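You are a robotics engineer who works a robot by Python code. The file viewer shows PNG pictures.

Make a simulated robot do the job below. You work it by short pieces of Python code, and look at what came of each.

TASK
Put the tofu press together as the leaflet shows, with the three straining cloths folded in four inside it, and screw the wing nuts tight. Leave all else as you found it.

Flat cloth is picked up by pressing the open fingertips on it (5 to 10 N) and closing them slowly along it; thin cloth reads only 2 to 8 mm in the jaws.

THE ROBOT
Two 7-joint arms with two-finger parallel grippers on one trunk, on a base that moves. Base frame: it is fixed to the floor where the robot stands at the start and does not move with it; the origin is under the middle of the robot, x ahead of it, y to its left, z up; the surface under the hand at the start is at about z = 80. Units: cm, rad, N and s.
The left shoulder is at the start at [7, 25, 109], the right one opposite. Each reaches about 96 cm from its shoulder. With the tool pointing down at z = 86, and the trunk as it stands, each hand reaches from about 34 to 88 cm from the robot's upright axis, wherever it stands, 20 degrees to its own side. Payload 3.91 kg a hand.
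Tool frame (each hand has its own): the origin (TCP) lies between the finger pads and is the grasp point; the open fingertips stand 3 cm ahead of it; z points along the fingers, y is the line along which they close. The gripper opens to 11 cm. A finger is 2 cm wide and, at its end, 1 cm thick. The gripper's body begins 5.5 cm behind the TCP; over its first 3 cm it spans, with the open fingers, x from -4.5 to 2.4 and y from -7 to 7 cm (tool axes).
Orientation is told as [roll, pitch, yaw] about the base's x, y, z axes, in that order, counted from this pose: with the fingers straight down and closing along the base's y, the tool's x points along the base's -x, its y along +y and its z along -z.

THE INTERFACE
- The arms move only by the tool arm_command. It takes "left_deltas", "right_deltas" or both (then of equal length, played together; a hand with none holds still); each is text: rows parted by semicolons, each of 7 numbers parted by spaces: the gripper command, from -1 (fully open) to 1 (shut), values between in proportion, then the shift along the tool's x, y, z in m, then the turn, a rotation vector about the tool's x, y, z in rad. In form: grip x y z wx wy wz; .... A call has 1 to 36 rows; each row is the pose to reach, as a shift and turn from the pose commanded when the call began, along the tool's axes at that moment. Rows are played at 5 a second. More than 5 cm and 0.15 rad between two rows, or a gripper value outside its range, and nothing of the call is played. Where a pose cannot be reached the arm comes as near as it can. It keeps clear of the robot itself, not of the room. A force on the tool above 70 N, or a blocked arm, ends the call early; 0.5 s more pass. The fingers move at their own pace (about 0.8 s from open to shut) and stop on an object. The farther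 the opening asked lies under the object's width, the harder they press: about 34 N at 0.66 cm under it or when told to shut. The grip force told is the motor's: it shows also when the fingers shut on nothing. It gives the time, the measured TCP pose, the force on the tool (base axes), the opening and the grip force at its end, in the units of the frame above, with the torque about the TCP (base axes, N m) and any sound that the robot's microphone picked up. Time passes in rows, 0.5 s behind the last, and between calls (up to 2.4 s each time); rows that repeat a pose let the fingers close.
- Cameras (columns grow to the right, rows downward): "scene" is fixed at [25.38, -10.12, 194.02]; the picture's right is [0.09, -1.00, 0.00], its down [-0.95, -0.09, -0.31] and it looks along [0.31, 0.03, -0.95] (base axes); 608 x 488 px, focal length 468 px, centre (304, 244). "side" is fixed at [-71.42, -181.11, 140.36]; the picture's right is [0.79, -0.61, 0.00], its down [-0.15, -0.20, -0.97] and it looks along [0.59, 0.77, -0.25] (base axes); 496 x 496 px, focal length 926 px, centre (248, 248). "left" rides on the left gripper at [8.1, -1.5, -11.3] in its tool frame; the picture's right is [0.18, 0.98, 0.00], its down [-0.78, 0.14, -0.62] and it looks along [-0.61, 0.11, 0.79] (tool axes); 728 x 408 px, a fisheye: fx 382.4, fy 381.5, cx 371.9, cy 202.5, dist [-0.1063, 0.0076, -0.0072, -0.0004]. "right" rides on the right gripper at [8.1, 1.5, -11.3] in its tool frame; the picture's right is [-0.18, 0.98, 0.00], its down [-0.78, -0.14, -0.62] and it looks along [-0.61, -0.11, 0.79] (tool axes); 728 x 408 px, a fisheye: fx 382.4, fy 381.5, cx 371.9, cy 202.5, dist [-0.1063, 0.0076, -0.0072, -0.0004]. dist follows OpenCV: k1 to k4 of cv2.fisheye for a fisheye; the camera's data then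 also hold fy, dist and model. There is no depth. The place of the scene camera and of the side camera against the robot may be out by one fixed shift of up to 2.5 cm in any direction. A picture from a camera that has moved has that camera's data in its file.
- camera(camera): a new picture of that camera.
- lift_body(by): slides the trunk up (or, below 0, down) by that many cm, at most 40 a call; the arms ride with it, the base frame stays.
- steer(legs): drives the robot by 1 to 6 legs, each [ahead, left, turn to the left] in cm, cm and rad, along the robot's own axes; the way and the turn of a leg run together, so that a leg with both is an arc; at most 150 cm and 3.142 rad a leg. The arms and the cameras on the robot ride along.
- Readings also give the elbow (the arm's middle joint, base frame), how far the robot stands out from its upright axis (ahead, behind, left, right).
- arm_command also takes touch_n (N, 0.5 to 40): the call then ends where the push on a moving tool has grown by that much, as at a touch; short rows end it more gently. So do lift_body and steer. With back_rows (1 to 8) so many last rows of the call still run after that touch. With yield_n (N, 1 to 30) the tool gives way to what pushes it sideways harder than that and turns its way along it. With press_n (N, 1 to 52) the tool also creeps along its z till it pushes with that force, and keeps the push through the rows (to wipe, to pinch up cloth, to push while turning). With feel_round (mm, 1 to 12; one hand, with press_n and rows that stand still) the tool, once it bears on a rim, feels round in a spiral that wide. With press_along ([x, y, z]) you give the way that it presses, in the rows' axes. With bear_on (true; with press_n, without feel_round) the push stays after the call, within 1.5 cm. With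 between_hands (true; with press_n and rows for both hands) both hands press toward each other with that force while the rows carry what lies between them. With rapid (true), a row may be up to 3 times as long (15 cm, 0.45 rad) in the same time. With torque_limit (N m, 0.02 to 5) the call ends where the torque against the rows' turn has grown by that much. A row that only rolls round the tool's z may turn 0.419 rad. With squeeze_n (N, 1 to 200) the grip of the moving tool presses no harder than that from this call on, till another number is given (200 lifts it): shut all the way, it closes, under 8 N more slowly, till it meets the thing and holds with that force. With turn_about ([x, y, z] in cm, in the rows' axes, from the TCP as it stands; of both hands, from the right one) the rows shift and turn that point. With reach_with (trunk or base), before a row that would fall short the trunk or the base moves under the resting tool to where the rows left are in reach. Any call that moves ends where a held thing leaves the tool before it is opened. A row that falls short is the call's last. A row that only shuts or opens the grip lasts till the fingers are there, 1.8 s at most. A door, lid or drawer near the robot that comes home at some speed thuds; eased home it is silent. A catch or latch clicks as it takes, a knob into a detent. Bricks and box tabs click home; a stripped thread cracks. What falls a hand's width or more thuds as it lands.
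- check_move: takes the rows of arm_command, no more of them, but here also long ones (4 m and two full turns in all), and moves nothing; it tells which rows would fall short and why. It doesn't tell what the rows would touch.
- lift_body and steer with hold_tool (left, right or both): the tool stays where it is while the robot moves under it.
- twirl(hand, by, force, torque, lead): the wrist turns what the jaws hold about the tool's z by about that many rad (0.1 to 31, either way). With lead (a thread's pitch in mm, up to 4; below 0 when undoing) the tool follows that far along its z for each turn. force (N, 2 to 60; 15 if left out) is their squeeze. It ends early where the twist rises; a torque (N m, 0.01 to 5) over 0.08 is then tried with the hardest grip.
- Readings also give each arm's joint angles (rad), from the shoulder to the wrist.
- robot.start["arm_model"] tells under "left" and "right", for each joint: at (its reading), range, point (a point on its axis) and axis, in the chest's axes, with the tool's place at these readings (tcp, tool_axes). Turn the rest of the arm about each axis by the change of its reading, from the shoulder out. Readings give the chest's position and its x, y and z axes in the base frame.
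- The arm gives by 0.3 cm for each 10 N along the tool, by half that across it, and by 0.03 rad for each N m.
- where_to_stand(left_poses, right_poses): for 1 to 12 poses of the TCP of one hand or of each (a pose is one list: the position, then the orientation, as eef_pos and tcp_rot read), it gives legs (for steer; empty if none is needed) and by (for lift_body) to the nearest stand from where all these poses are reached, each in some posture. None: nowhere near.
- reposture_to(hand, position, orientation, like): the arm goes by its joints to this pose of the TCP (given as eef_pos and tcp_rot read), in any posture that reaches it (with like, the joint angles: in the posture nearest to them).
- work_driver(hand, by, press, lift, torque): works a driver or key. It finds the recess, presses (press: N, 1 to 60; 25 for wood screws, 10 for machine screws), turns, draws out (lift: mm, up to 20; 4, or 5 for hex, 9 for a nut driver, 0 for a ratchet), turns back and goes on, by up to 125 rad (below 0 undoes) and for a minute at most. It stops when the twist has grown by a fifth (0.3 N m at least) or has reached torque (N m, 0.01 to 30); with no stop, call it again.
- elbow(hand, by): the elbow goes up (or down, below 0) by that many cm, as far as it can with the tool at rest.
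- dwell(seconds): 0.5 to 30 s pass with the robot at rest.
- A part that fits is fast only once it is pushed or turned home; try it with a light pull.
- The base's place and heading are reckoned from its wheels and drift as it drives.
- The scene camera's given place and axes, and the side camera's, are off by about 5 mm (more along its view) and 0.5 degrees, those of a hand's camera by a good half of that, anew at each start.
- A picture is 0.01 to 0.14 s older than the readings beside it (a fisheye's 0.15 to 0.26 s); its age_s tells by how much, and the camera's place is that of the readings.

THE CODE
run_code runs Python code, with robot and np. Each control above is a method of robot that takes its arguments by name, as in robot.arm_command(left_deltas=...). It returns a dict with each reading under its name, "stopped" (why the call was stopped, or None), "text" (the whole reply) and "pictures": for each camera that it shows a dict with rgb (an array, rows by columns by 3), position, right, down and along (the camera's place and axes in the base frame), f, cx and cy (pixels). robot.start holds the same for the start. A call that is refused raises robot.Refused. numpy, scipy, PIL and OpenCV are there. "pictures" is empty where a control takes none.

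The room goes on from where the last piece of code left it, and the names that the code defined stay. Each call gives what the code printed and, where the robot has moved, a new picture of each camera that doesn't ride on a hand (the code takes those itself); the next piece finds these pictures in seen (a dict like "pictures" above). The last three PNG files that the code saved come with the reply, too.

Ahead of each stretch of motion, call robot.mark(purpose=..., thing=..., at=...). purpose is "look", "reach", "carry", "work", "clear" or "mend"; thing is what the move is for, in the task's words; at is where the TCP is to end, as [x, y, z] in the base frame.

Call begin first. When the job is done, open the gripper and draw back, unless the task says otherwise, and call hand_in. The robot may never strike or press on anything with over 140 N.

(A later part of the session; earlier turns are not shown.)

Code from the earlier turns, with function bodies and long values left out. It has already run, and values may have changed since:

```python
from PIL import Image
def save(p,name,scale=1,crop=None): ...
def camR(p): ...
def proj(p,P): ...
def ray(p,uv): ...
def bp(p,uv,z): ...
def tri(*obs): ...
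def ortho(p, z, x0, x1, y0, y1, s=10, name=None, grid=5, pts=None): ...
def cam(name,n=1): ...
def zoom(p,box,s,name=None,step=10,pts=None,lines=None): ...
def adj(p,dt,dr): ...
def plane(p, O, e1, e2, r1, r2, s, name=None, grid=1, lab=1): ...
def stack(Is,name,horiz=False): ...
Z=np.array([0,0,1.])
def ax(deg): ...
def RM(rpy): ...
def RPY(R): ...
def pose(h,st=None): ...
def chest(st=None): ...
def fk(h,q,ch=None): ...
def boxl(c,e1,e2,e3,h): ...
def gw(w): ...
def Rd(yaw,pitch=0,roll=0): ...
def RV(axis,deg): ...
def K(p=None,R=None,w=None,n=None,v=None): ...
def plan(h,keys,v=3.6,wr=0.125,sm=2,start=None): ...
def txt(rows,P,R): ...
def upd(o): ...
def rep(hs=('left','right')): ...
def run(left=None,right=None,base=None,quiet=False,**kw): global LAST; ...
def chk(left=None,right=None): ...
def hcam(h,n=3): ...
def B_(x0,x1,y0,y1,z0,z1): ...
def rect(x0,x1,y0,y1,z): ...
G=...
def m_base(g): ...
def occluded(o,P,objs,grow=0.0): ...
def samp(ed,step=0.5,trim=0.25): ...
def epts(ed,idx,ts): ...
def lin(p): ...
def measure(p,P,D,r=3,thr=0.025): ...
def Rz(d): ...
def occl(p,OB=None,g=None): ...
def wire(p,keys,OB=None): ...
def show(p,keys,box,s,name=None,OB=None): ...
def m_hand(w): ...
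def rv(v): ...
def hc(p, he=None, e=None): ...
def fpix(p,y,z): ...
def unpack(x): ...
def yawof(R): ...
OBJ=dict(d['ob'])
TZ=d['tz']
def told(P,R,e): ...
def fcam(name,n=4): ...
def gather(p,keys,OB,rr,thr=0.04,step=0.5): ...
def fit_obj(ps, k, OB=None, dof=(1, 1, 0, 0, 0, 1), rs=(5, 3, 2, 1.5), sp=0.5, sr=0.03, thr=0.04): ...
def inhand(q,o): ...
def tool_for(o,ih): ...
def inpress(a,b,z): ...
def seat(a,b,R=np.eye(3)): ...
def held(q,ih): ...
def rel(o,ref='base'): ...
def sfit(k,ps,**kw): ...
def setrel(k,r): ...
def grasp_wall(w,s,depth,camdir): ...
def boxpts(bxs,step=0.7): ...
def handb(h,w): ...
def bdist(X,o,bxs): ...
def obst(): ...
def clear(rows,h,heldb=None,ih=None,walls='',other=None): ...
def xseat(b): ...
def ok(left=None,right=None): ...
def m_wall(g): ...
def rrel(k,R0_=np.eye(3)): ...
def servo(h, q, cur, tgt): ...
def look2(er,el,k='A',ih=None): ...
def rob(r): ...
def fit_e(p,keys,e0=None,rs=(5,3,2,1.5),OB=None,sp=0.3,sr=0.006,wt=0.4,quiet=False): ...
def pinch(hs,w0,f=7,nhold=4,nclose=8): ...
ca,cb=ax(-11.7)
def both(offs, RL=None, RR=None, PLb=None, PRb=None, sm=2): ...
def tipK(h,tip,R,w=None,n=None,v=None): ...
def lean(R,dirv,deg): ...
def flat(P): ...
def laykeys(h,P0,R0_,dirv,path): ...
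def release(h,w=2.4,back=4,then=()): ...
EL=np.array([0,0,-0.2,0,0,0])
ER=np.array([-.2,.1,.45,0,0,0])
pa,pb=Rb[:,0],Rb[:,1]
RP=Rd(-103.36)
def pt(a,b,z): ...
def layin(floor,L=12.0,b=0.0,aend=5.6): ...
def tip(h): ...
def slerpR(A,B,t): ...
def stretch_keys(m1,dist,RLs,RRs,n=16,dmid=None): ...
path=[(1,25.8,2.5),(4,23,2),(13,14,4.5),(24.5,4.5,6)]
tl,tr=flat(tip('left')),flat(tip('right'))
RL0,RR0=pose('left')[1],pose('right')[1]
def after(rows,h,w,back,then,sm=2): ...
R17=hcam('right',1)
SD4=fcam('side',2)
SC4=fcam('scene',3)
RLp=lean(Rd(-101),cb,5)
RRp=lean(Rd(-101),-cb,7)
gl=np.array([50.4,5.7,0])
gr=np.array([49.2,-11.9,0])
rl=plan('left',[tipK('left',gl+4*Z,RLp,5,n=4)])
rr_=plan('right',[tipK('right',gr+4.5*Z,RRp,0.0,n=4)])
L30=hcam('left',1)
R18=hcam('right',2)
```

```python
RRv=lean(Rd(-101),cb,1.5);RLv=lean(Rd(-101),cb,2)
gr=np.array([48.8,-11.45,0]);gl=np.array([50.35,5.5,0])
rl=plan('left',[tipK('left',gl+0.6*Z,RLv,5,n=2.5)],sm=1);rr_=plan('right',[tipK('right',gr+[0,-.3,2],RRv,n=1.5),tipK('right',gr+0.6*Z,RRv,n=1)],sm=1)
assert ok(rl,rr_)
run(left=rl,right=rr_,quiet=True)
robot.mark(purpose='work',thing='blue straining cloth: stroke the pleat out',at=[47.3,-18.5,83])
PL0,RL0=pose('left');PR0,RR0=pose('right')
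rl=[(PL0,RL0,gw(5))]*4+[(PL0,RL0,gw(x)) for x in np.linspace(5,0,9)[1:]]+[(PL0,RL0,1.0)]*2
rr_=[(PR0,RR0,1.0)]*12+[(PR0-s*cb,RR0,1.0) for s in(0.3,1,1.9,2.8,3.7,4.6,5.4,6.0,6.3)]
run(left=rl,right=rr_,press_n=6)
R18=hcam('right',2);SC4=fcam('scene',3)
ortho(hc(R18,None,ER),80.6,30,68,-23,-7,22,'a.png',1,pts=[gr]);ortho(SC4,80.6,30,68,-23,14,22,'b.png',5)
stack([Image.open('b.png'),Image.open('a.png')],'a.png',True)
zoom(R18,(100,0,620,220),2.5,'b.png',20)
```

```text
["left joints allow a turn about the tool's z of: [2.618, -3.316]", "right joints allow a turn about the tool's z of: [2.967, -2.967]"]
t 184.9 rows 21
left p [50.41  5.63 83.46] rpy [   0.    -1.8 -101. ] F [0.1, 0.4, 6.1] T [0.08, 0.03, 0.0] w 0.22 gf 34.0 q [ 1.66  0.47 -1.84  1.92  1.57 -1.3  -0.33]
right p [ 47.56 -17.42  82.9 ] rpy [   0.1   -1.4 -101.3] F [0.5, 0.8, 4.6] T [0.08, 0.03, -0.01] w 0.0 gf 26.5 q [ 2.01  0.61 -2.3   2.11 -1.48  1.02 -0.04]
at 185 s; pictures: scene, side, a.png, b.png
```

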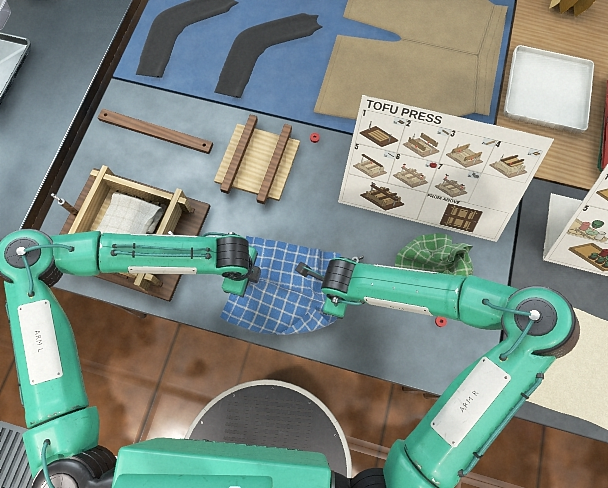

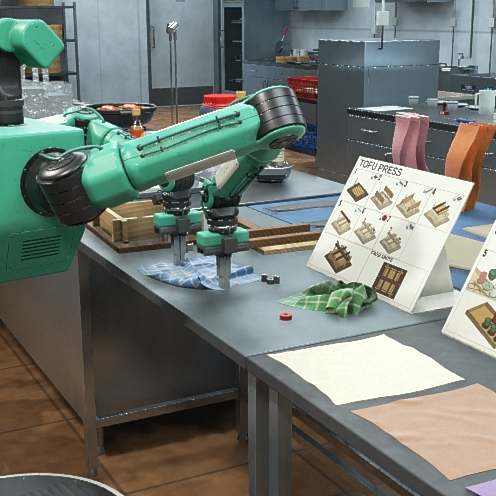

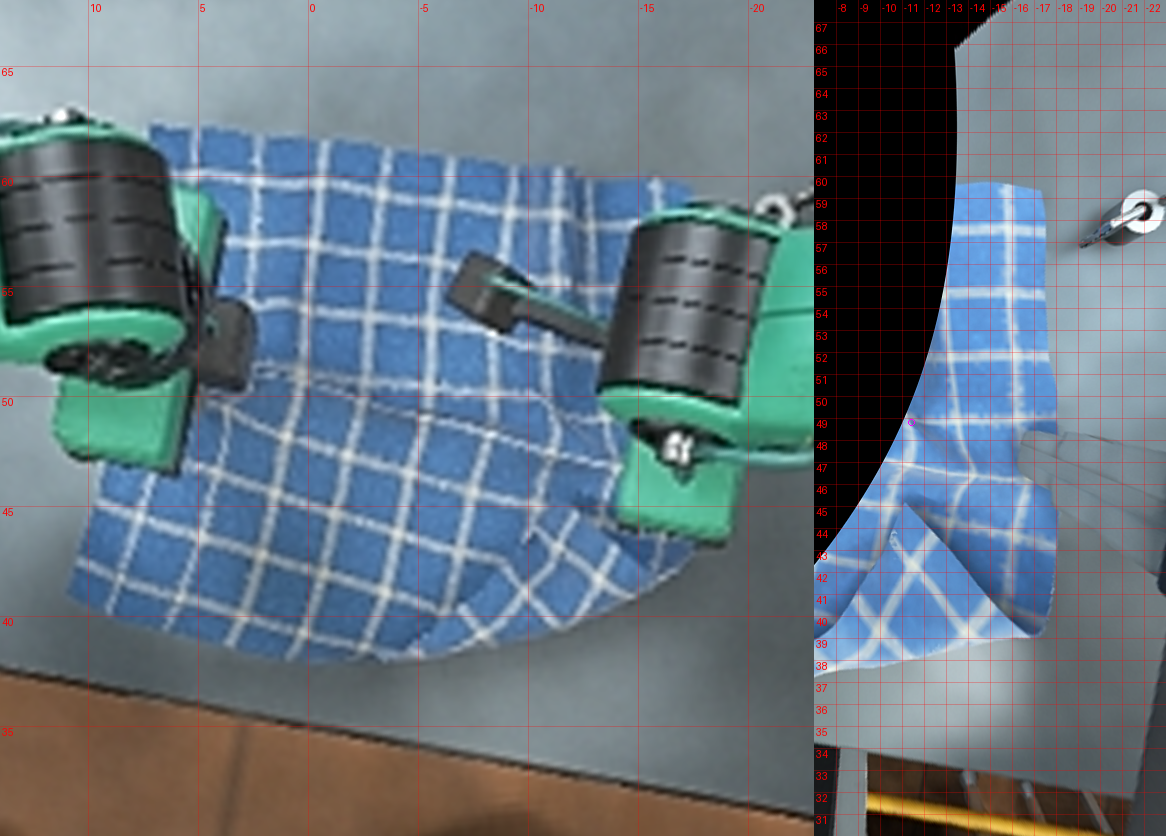

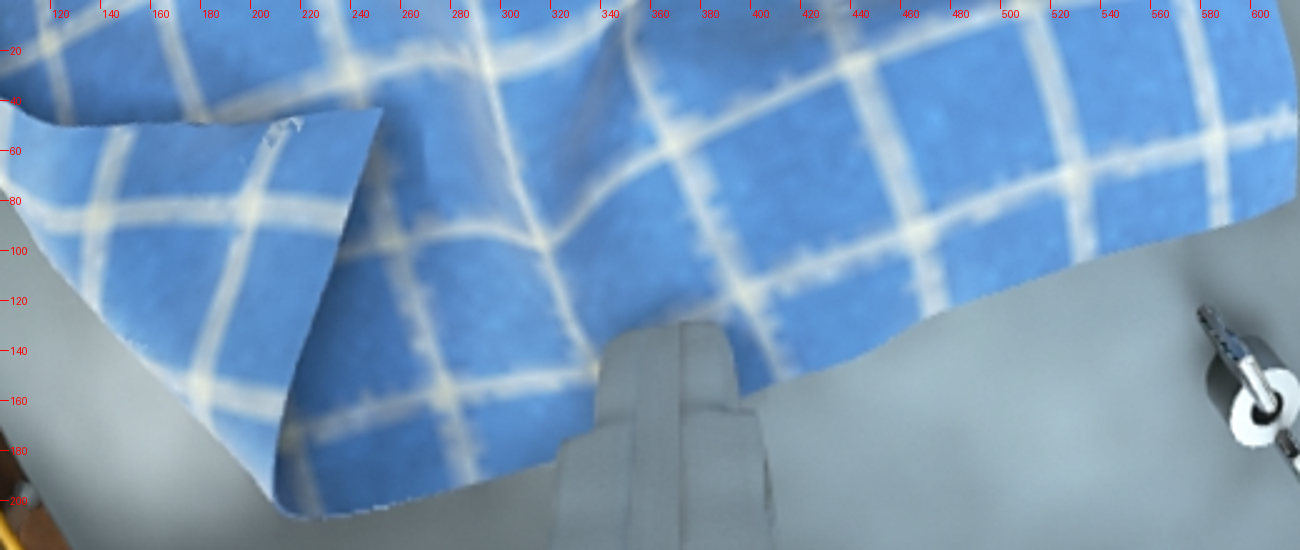

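```python
gr=np.array([46.55,-15.85,0]);RRv=Rd(-101)
robot.mark(purpose='work',thing='blue straining cloth: pinch its middle line',at=[46.5,-15.8,83])
t0=tip('right')
run(right=plan('right',[tipK('right',flat(t0)+1.6*Z,n=1,R=RRv),tipK('right',gr+1.6*Z,RRv,4.6,n=1.5),tipK('right',gr+0.6*Z,RRv,n=1.5)],sm=1),quiet=True)
pinch(['right'],4.6,7,3,8)
tl,tr=flat(tip('left')),flat(tip('right'));print(np.linalg.norm(tl-tr))
robot.mark(purpose='work',thing='blue straining cloth: fold in half',at=[48,6,99])
path=[(0,2,0,1.5),(0.5,9,0.3,3.5),(2,16.5,0.6,4)]
rl=plan('left',[tipK('left',tl-s*ca+z*Z+e*cb,Rd(-101),n=n) for s,z,e,n in path]);rr_=plan('right',[tipK('right',tr-s*ca+z*Z,RRv,n=n) for s,z,e,n in path])
run(left=rl,right=rr_)
L31=hcam('left',1);L31=hcam('left',1);R19=hcam('right',1);SD4=fcam('side',2)
stack([zoom(L31,(220,0,520,220),1.8,None,0),zoom(R19,(220,0,520,220),1.8,None,0),zoom(SD4,(140,180,260,310),4.5)],'a.png',True)
```

```text
["right joints allow a turn about the tool's z of: [2.967, -2.967]"]
t 190.6 rows 13
right p [ 46.57 -15.89  82.86] rpy [  -0.1   -0.3 -101.1] F [-0.3, -0.5, 6.7] T [0.03, 0.0, -0.01] w 0.2 gf 34.3 q [ 1.96  0.62 -2.23  2.13 -1.51  1.06  0.01]
21.75221006162724
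["left joints allow a turn about the tool's z of: [2.618, -3.84]", "right joints allow a turn about the tool's z of: [3.316, -2.967]"]
t 193.1 rows 11
left p [48.47  6.54 99.84] rpy [   0.    -0.2 -100.8] F [-0.2, -2.9, -0.4] T [-0.12, 0.08, -0.01] w 0.22 gf 34.1 q [ 1.9   0.52 -1.67  1.97  1.85 -1.52 -0.33]
right p [ 44.56 -15.59  99.14] rpy [   0.1    0.1 -100.8] F [1.0, 3.0, -0.4] T [0.07, 0.06, -0.01] w 0.2 gf 33.9 q [ 2.23  0.7  -2.04  2.17 -1.17  1.29 -0.09]
at 194 s; pictures: scene, side, a.png
```

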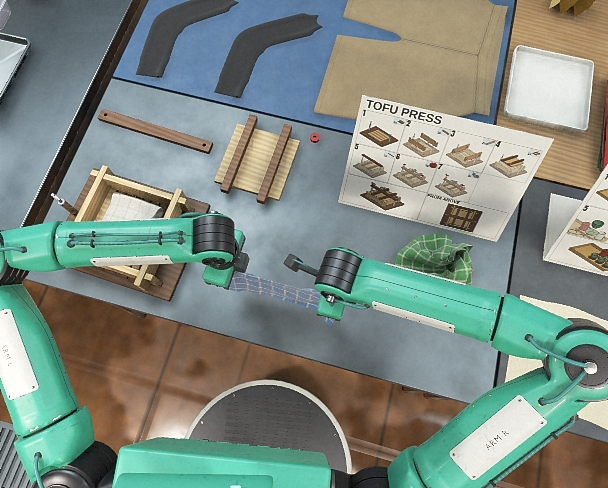

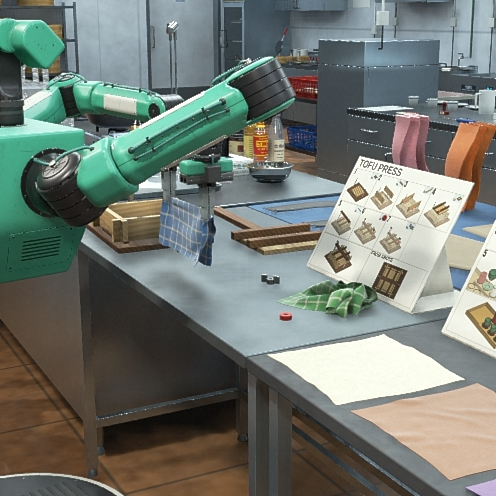

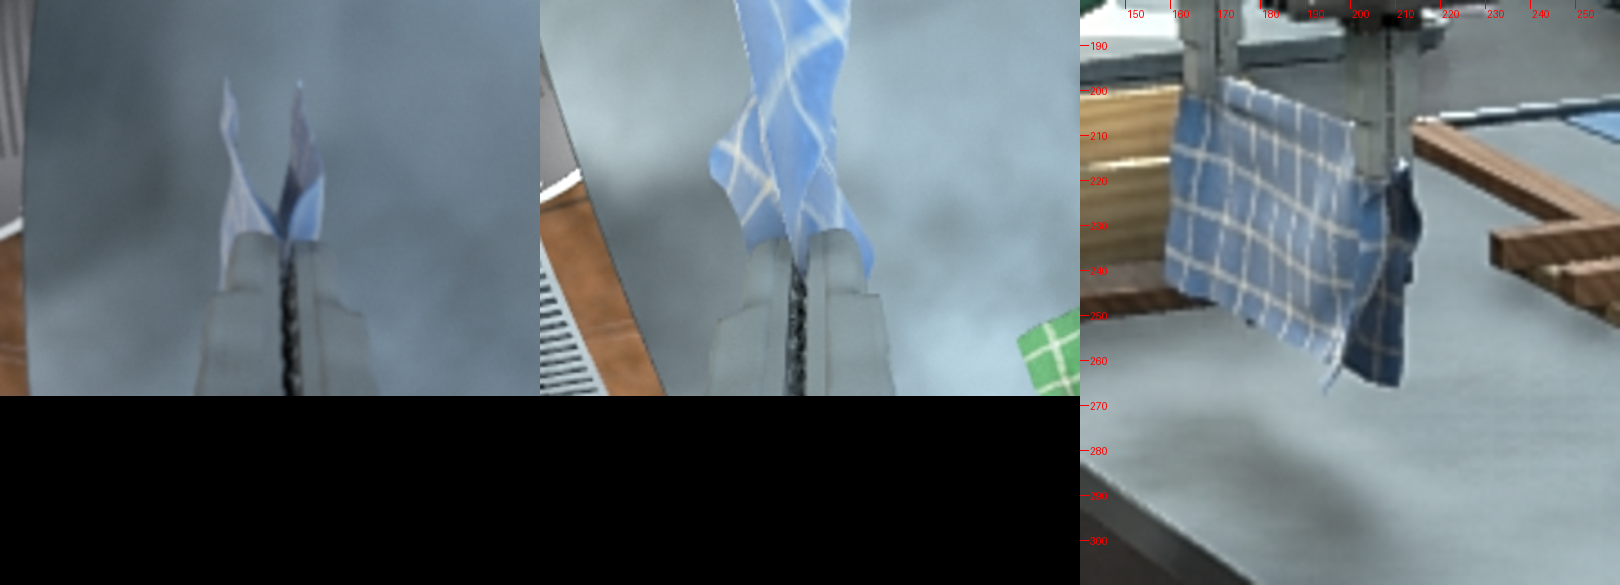

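```python
tl,tr=flat(tip('left')),flat(tip('right'));RW=Rd(-101)
tl=tl+4.2*cb-0.25*cb-1.0*ca;tr=tr+4.2*cb+0.25*cb-1.0*ca
path=[(0,13.5,0,None,3),(2,11.2,0,None,1.5),(5.5,8.6,6,None,2),(13,2.4,22,None,4.5),(17,1.3,28,None,2.5)]
rl=plan('left',laykeys('left',tl,RW,ca,path));rr_=plan('right',laykeys('right',tr,RW,ca,path))
clear(rl,'left',walls='ABD');assert ok(rl,rr_)
run(left=rl,right=rr_,quiet=True)
robot.mark(purpose='reach',thing='blue straining cloth, middle of the strip',at=[57,-2.5,83.4])
rl=release('left',2.2,4,[K([62,4,93],Rd(-70)),K([56.5,-2.3,95],Rd(-11.7),7)])
rr_=release('right',2.2,4,[K([58,-22,97],Rd(-70)),K([51,-41,103],Rd(-8),7)])
clear(rl,'left',walls='ABD',other=rr_);clear(rr_,'right');assert ok(rl,rr_)
run(left=rl,right=rr_)
L32=hcam('left');R20=hcam('right');SC4=fcam('scene');SD4=fcam('side')
ortho(hc(L32,None,EL),80.6,42,72,-22,18,20,'a.png');ortho(SC4,80.6,42,72,-22,18,20,'b.png')
stack([Image.open('a.png'),Image.open('b.png')],'a.png',True)
zoom(R20,(220,0,540,220),4,'b.png',20)
zoom(SD4,(160,235,390,330),6,'c.png')
```

```text
{'hand-table': (1.0, 15)}
{'hand-table': (0.4, 0)}
{'hand-leaflet': (4.1, 0), 'hand-table': (-0.2, 1)}
["left joints allow a turn about the tool's z of: [4.014, -2.269]", "right joints allow a turn about the tool's z of: [5.411, -0.524]"]
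t 203.6 rows 21
left p [56.43 -2.3  94.97] rpy [  0.3   0.1 -11.6] F [0.8, 0.2, -0.2] T [-0.01, 0.12, 0.01] w 7.11 gf 0.0 q [ 1.9   0.23 -1.85  1.61  1.89 -1.37  1.1 ]
right p [ 50.88 -41.01 103.  ] rpy [ 0.1 -0.1 -8.2] F [0.1, 0.1, 0.1] T [-0.01, 0.02, 0.0] w 6.89 gf 0.1 q [ 2.16  1.22 -1.93  1.9  -1.32  1.7  -2.33]
at 204 s; pictures: scene, side, a.png, b.png, c.png
```

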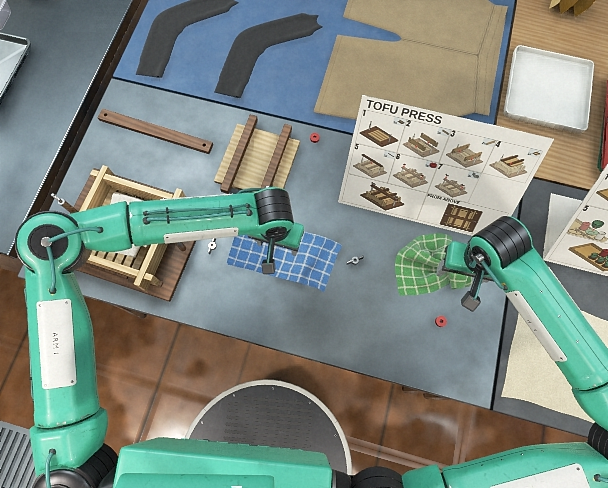

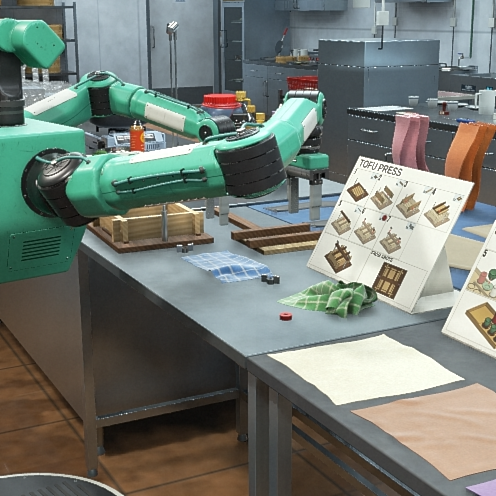

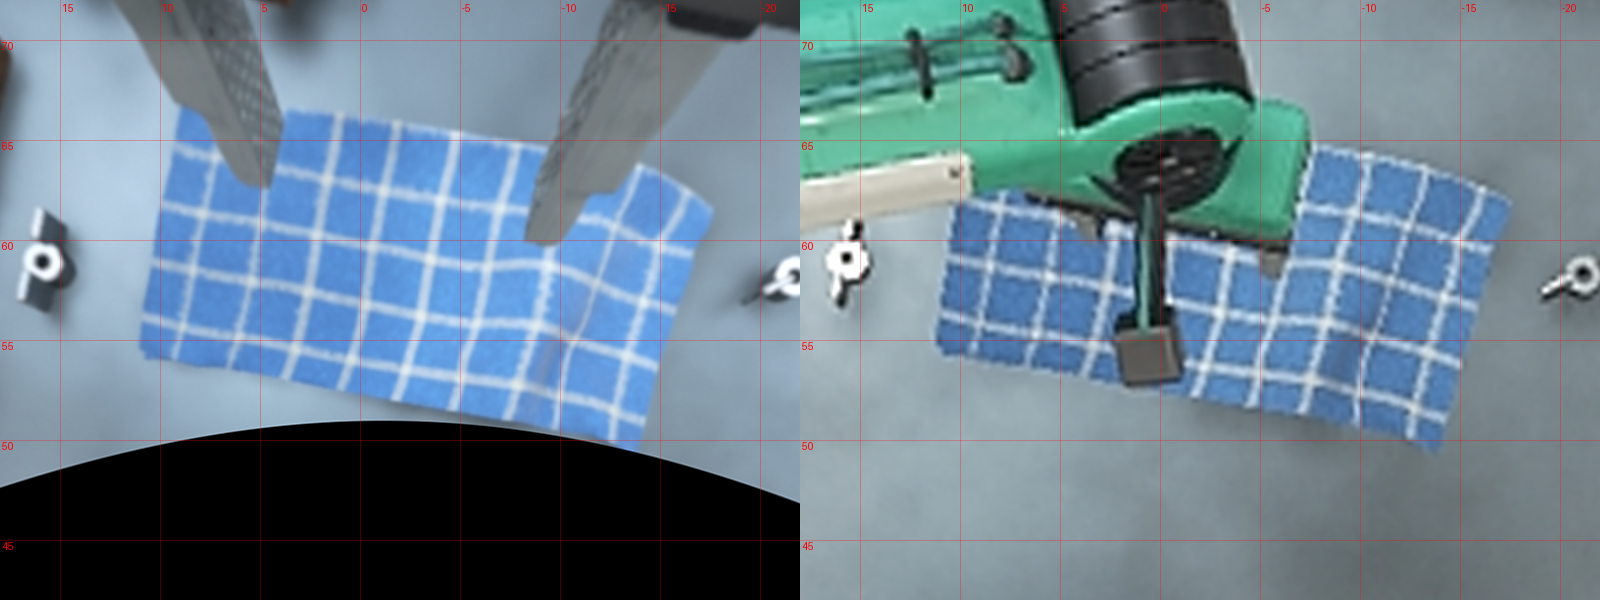

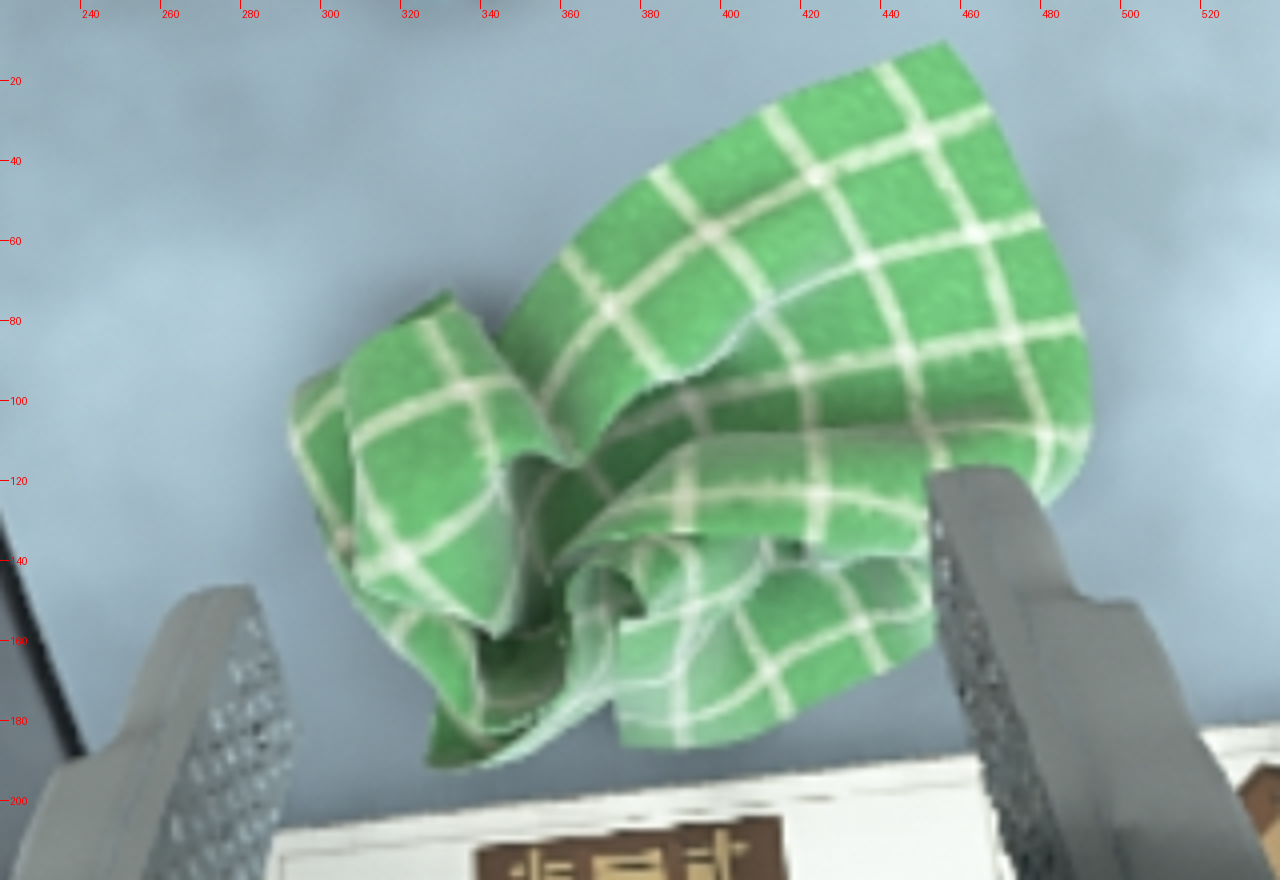

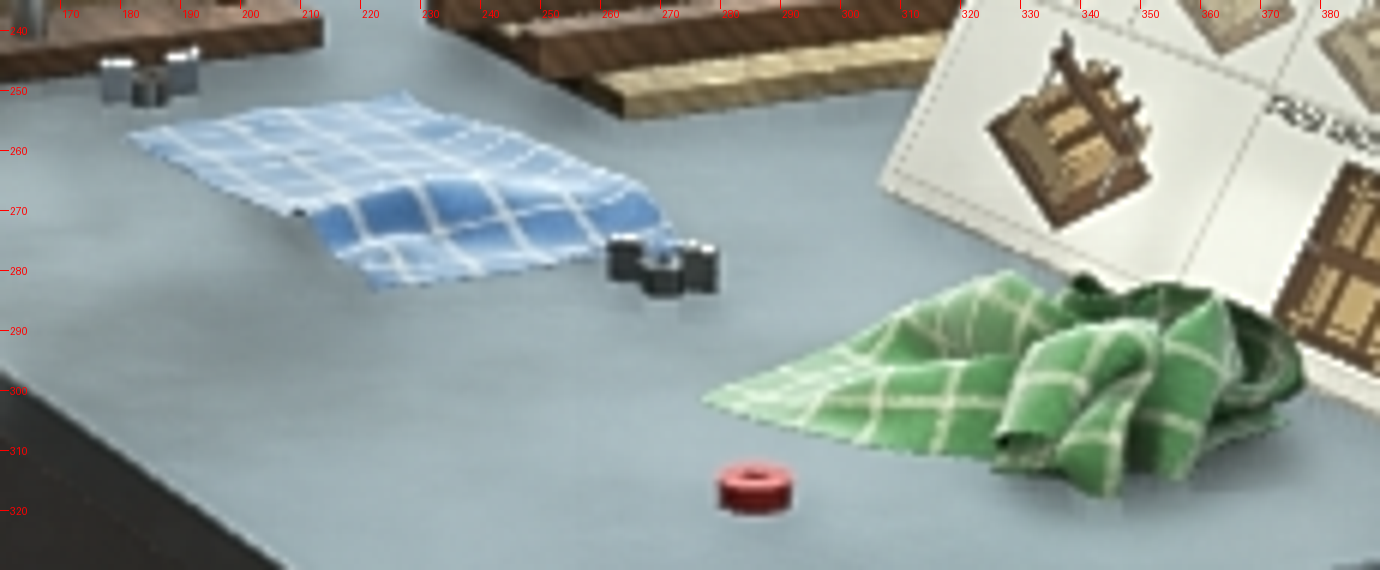

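```python
RW2=Rd(-10);g=np.array([58.9,-3.15,0])
run(left=plan('left',[tipK('left',g+3*Z,RW2,7,n=3),tipK('left',g+0.8*Z,RW2,7,n=1.5)]),quiet=True)
robot.mark(purpose='work',thing='blue straining cloth: pinch the strip for the second fold',at=[58.9,-3.1,83.5])
pinch(['left'],7,9,4,10)
L33=hcam('left',1)
robot.mark(purpose='carry',thing='blue straining cloth, folded in four',at=inpress(5.5,0,6.5).round(1).tolist())
run(left=plan('left',[tipK('left',g+2*Z,RW2,n=1.5),tipK('left',g+9*Z,RW2,n=3.5),tipK('left',g+[-1,1,17],Rd(-20),n=3.5)]))
L34=hcam('left',1);L34=hcam('left',1);SD4=fcam('side',2);R21=hcam('right',1)
stack([zoom(L33,(100,0,640,280),1.4,None,0),zoom(L34,(200,0,540,280),1.4,None,0),zoom(SD4,(170,165,280,280),4.5)],'a.png',True)
```

```text
["left joints allow a turn about the tool's z of: [4.014, -1.92]"]
t 210.9 rows 16
left p [58.92 -3.2  83.46] rpy [ -0.4  -0.1 -10.3] F [0.8, -1.2, 8.3] T [-0.01, 0.04, 0.0] w 0.25 gf 34.3 q [ 1.73  0.17 -1.95  1.5   1.76 -1.23  1.09]
["left joints allow a turn about the tool's z of: [3.84, -2.618]"]
t 213.6 rows 11
left p [57.89 -2.14 99.99] rpy [  0.3   0.  -19.9] F [0.4, 0.2, -0.5] T [-0.01, 0.06, 0.02] w 0.25 gf 33.7 q [ 1.94  0.23 -1.79  1.54  1.93 -1.46  0.9 ]
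at 215 s; pictures: scene, side, a.png
```

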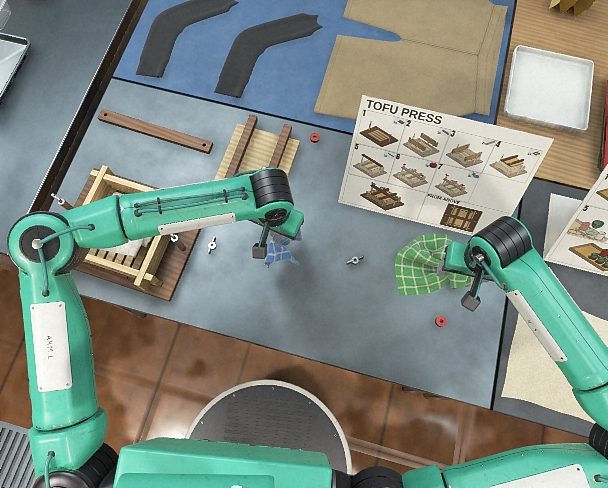

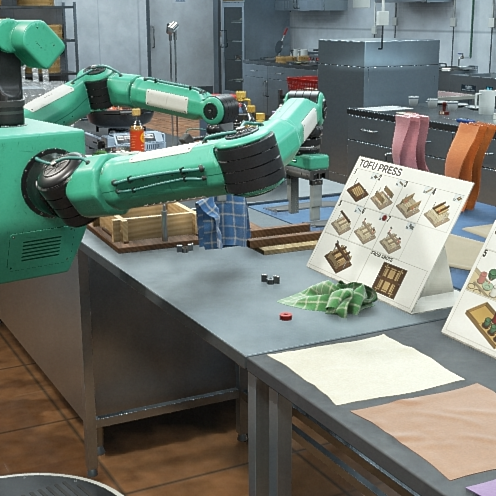

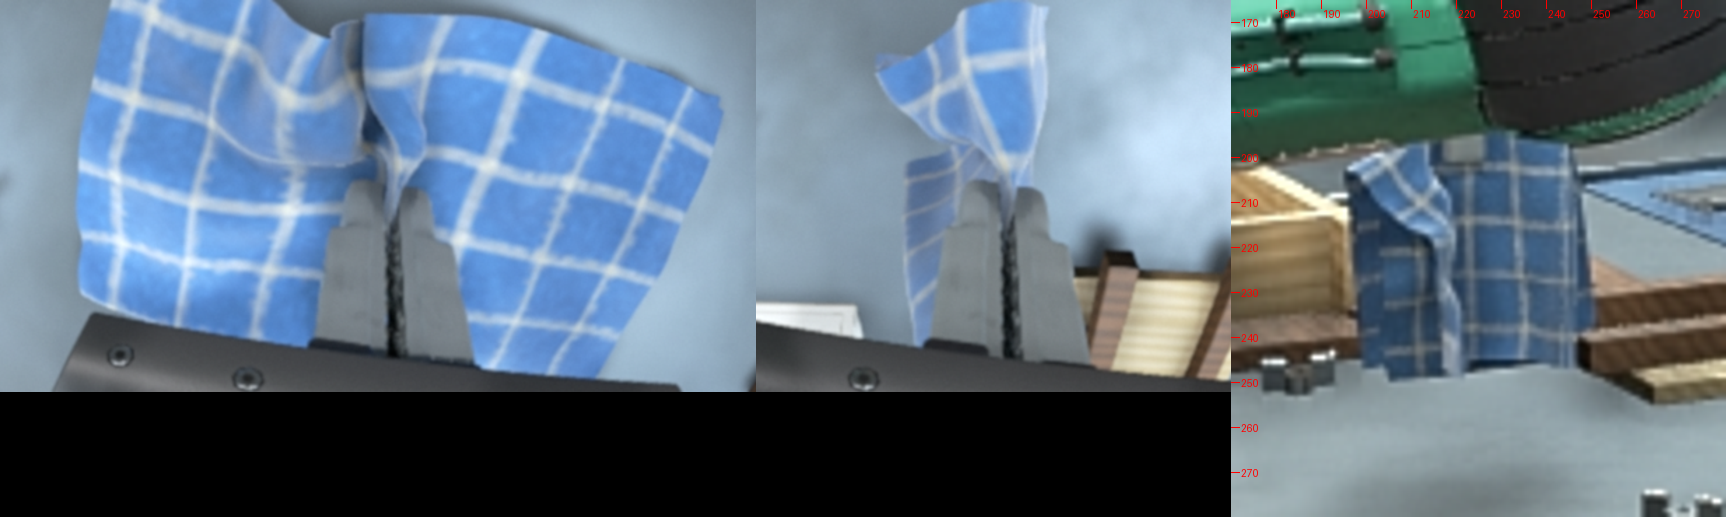

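```python
SC4=fcam('scene',5);SD4=fcam('side',5);L34=hcam('left',2);R21=hcam('right',2)
stack([zoom(SC4,(250,220,315,280),9),zoom(SD4,(185,185,260,255),8),zoom(R21,(590,0,728,140),4)],'a.png',True)
```

```text
at 215 s; pictures: a.png
```

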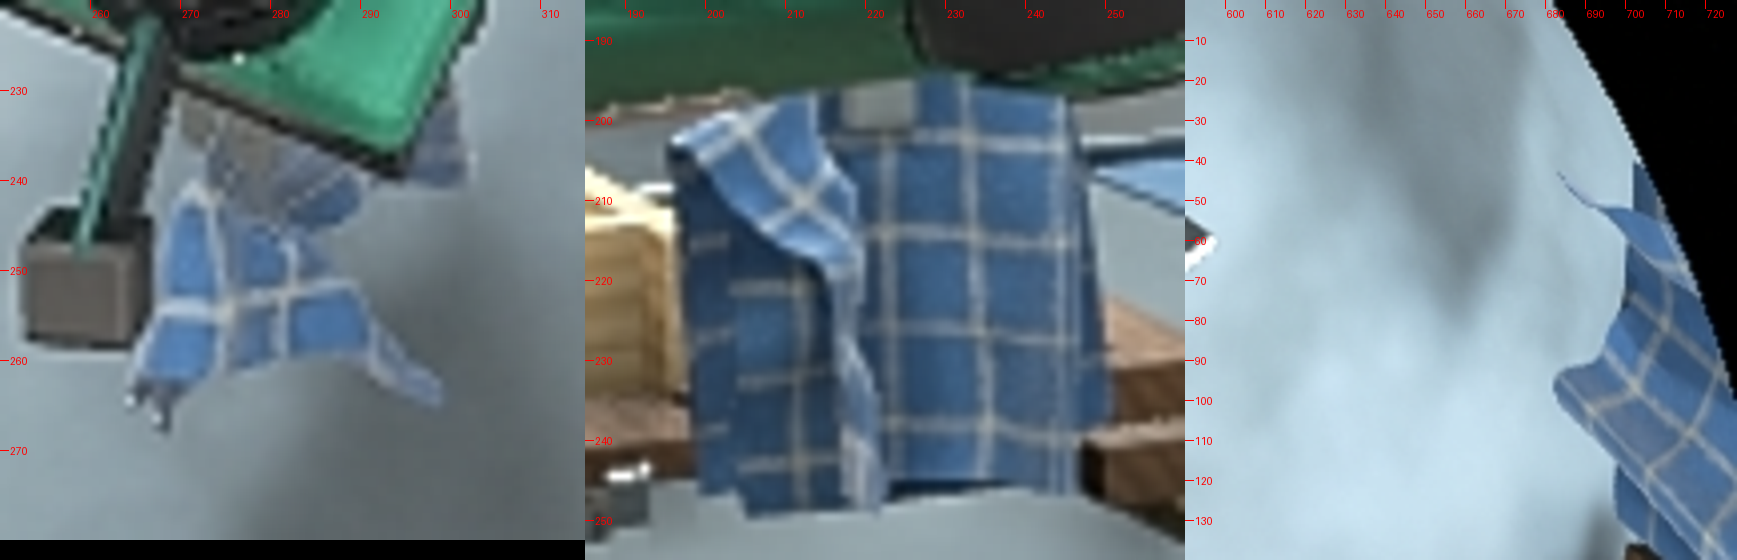

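```python
rl=plan('left',[tipK('left',[53,7,23],Rd(-60),n=6),tipK('left',pt(-7.0,-15,24),Rd(-98),n=6),tipK('left',pt(-6.0,-2,23.5),RP,n=4),tipK('left',pt(-5.8,0.6,20),RP,n=2)]+layin(4.1,11.0,0.6,5.2))
clear(rl,'left',walls='ABCD');assert ok(rl)
run(left=rl)
L35=hcam('left',1)
robot.mark(purpose='clear',thing='blue straining cloth',at=[62,37,99])
run(left=release('left',2.2,5,[K(pt(2,1,TZ+19),RP,3.5)]))
L36=hcam('left');SC4=fcam('scene')
E26=fit_e(L36,['A','B','C','D'],EL,rs=(4,3,2));c=OBJ['base'][0]
stack([plane(hc(L36,None,E26),c+[0,0,3],-pb,pa,(-12,12),(-12,12),26,None,1,2),plane(SC4,c+[0,0,3],-pb,pa,(-12,12),(-12,12),26,None,1,2),zoom(L35,(60,0,460,280),1.5,None,0)],'a.png',True)
```

```text
{'hand-B': (2.3, 32)}
["left joints allow a turn about the tool's z of: [1.571, -4.363]"]
t 221.6 rows 33
left p [66.11 36.15 88.87] rpy [  -9.9    0.  -103.3] F [0.1, 0.1, 0.4] T [0.0, 0.02, 0.04] w 0.25 gf 33.5 q [ 1.66  0.8  -1.75  1.34  1.71 -1.64 -1.27]
["left joints allow a turn about the tool's z of: [1.745, -4.189]"]
t 224.6 rows 9
left p [62.66 37.31 99.3 ] rpy [  -0.2    0.  -103.4] F [0.2, -0.4, -0.3] T [0.07, 0.05, 0.0] w 3.37 gf 0.0 q [ 1.81  0.96 -1.67  1.57  1.71 -1.67 -1.2 ]
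e [-0.02  0.03 -0.34] [ 0.09 -0.    0.03] n 210 med px 0.17
at 225 s; pictures: scene, side, a.png
```

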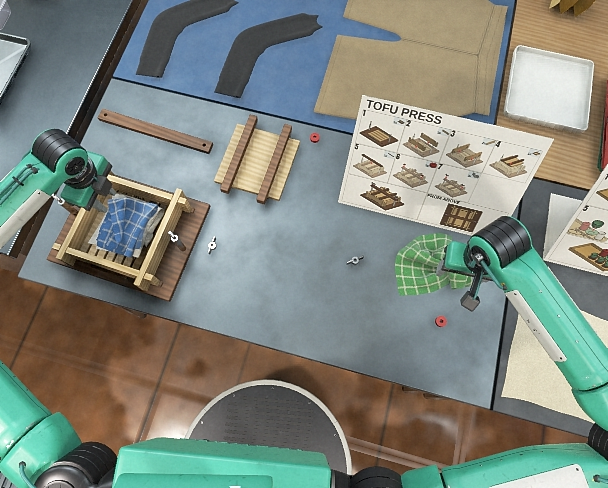

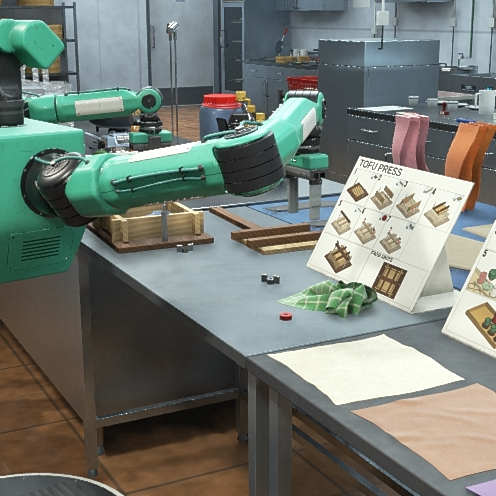

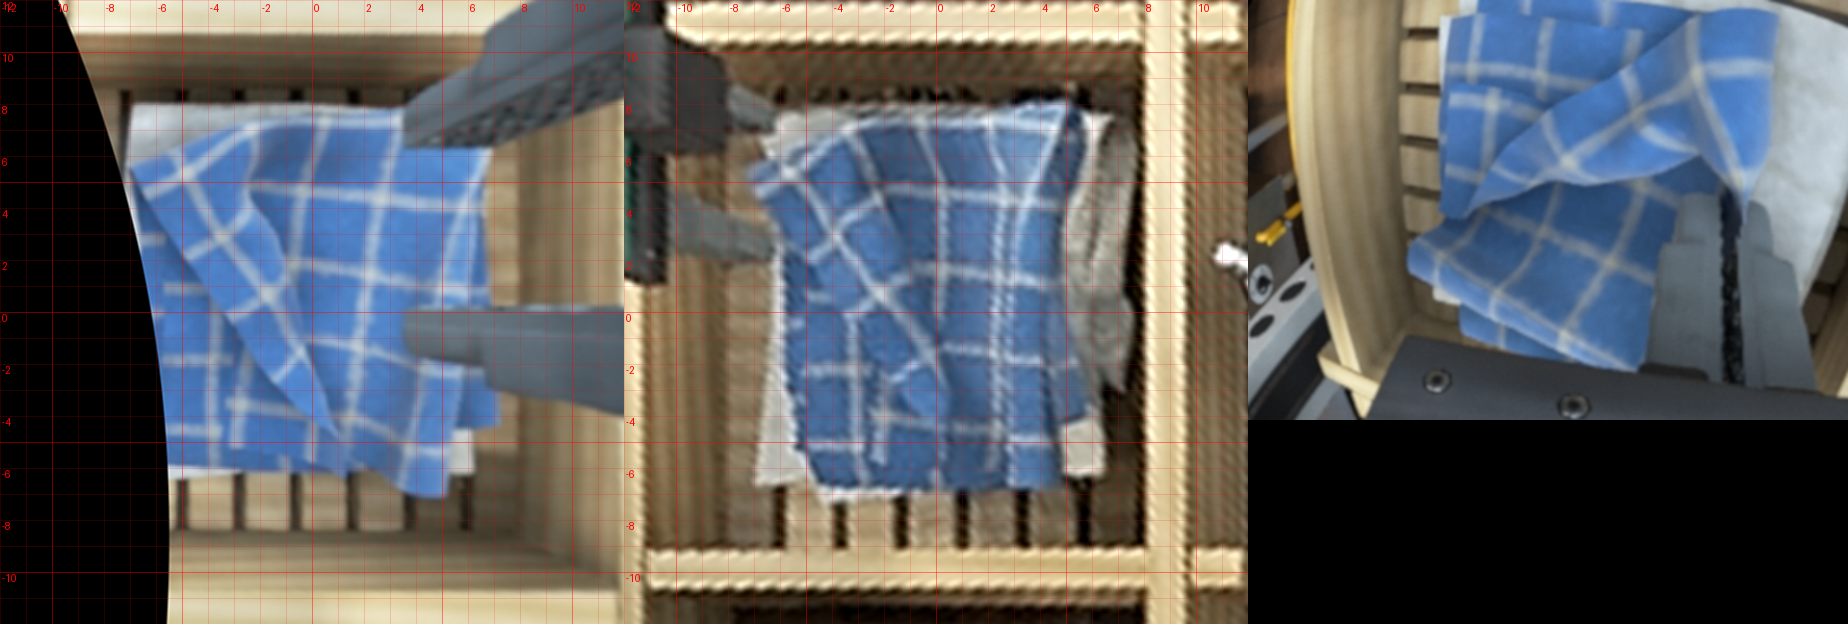

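```python
SC5=fcam('scene',12);l36=hc(L36,None,E26)
stack([zoom(l36,(220,0,480,200),4,None,10),zoom(SC5,(90,188,170,265),10)],'a.png',True)
zoom(L35,(170,0,430,170),5,'b.png',10)
```

```text
at 225 s; pictures: a.png, b.png
```

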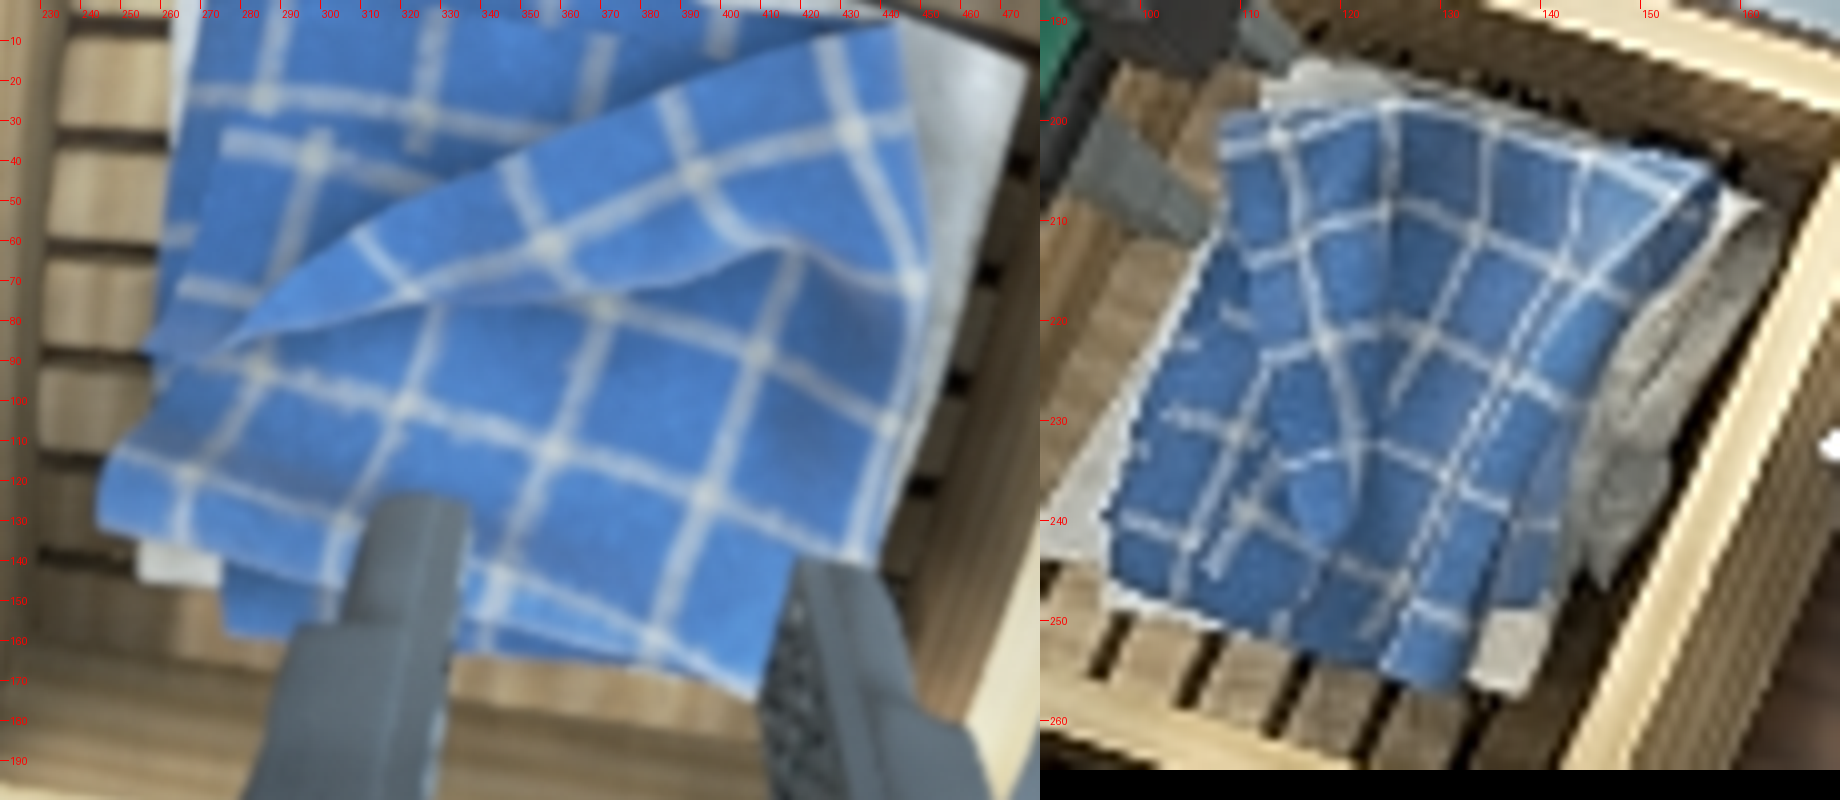

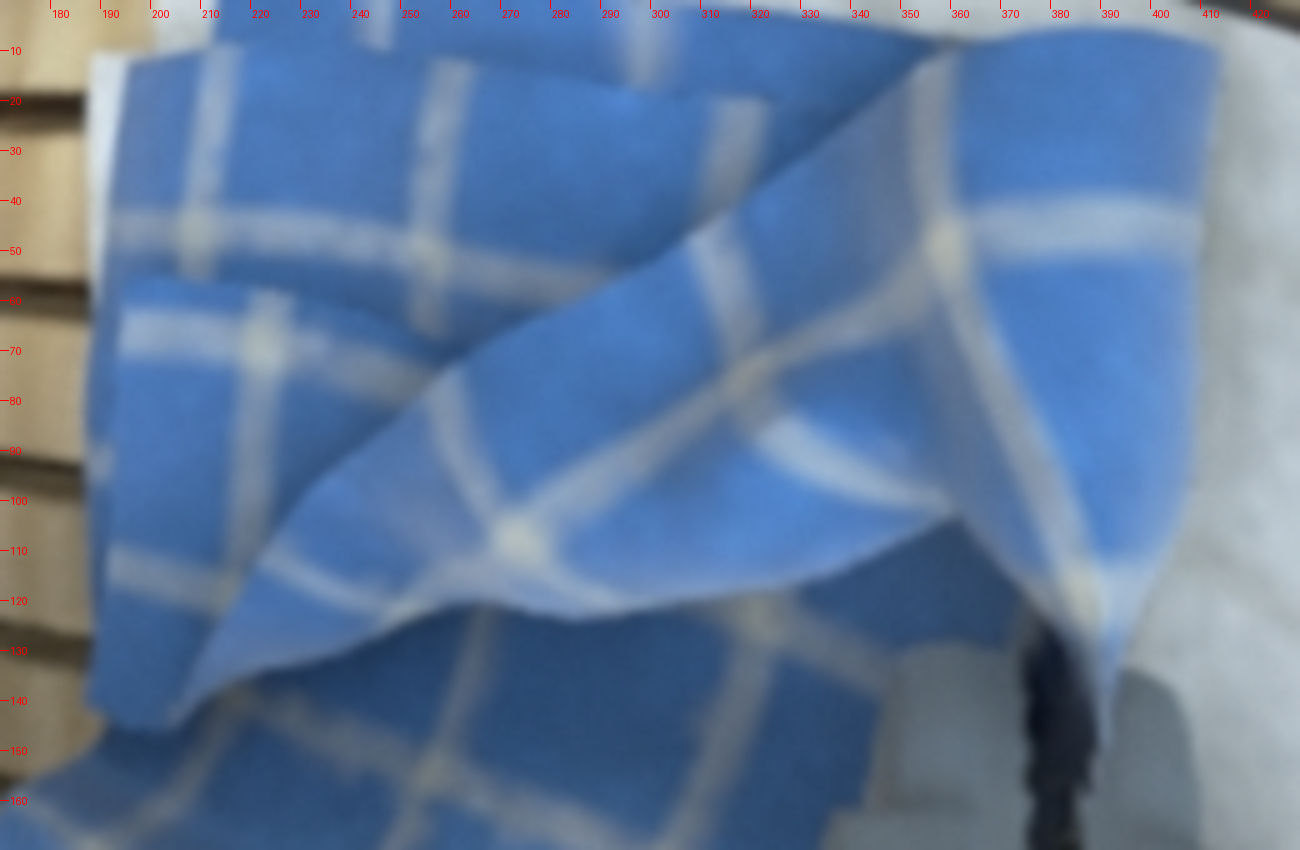

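```python
def pr_(P): return rel((np.asarray(P),np.eye(3)))[0]
for k,(u,v) in dict(c1=((432,33),(113.8,201.6)),c2=((393,43.5),(116.3,212)),c3=((357,61.5),(119,222.3)),c4=((323,73),(121.3,233)),e4=((308,57),(114,235)),e3=((347,38),(112,224)),tip=((277,85),(117,243)),
  m1=((358,113),(137,226)),m1b=((358,113),(128.5,221.5)),m2=((371,76),(128.5,221.5)),m3=((410,87),(134,211)),m4=((320,101),(131,236)),m5=((285,92),(126,246.5)),l2=((298,39),(111,239)),l3=((326,28),(109.7,231.5)),l3b=((286,25),(105,242))).items():
    P,e=tri((l36,u),(SC5,v));print(k,pr_(P),e)
```

```text
c1 [5.04 5.01 4.19] [0.03, 0.03]
c2 [2.82 3.56 3.54] [0.05, 0.05]
c3 [0.63 1.8  3.38] [0.03, 0.03]
c4 [-1.6   0.36  2.71] [0.05, 0.05]
e4 [-2.76  1.6   3.22] [0.05, 0.05]
e3 [-0.3   3.35  3.22] [0.01, 0.01]
tip [-4.57 -0.45  4.09] [0.05, 0.05]
m1 [ 1.38 -2.47  2.52] [0.05, 0.05]
m1b [ 1.23 -1.27  5.16] [0.09, 0.09]
m2 [1.88 0.39 1.89] [0.01, 0.01]
m3 [4.84 0.16 2.12] [0.04, 0.04]
m4 [-1.51 -2.06  2.3 ] [0.01, 0.01]
m5 [-4.32 -1.85  1.87] [0.04, 0.04]
l2 [-3.77  2.52  1.97] [0.01, 0.01]
l3 [-1.98  3.65  2.  ] [0.09, 0.09]
l3b [-4.87  3.56  1.96] [0.08, 0.08]
at 225 s; pictures: none, as the robot has not moved
```

```python
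bz=G['bt']
rl=plan('left',[tipK('left',pt(-1.8,-3.4,bz+8),RP,2.6,n=3),tipK('left',pt(-2.0,-3.4,bz+2.75),RP,n=3),tipK('left',pt(-2.2,0.5,bz+2.5),RP,n=3),tipK('left',pt(-2.8,6.9,bz+2.4),RP,n=5),tipK('left',pt(-2.8,7,bz+6),RP,n=2),tipK('left',pt(0,2,19),RP,3.5,n=4)],sm=1)
clear(rl,'left',walls='ABCD');assert ok(rl)
robot.mark(purpose='work',thing='blue straining cloth: smooth its top layer',at=inpress(-2.8,6.9,5.4).round(1).tolist())
run(left=rl)
L37=hcam('left');SC5=fcam('scene',8)
E27=fit_e(L37,['A','B','C','D'],EL,rs=(4,3,2));l37=hc(L37,None,E27)
stack([zoom(l37,(240,0,520,200),3.5,None,10),zoom(SC5,(80,185,170,265),9)],'a.png',True)
```

```text
{'hand-posts': (3.2, 11), 'hand-C': (1.5, 15), 'hand-D': (3.9, 14), 'hand-table': (4.5, 12)}
["left joints allow a turn about the tool's z of: [1.745, -4.189]"]
t 229.3 rows 21
left p [ 60.88  38.81 102.43] rpy [   0.2    0.2 -103.4] F [1.1, 0.0, 0.0] T [0.0, 0.17, 0.0] w 3.46 gf 0.0 q [ 1.87  1.   -1.67  1.6   1.73 -1.72 -1.21]
e [ 0.05 -0.09 -0.36] [ 0.   -0.06  0.08] n 234 med px 0.19
at 229 s; pictures: scene, side, a.png
```

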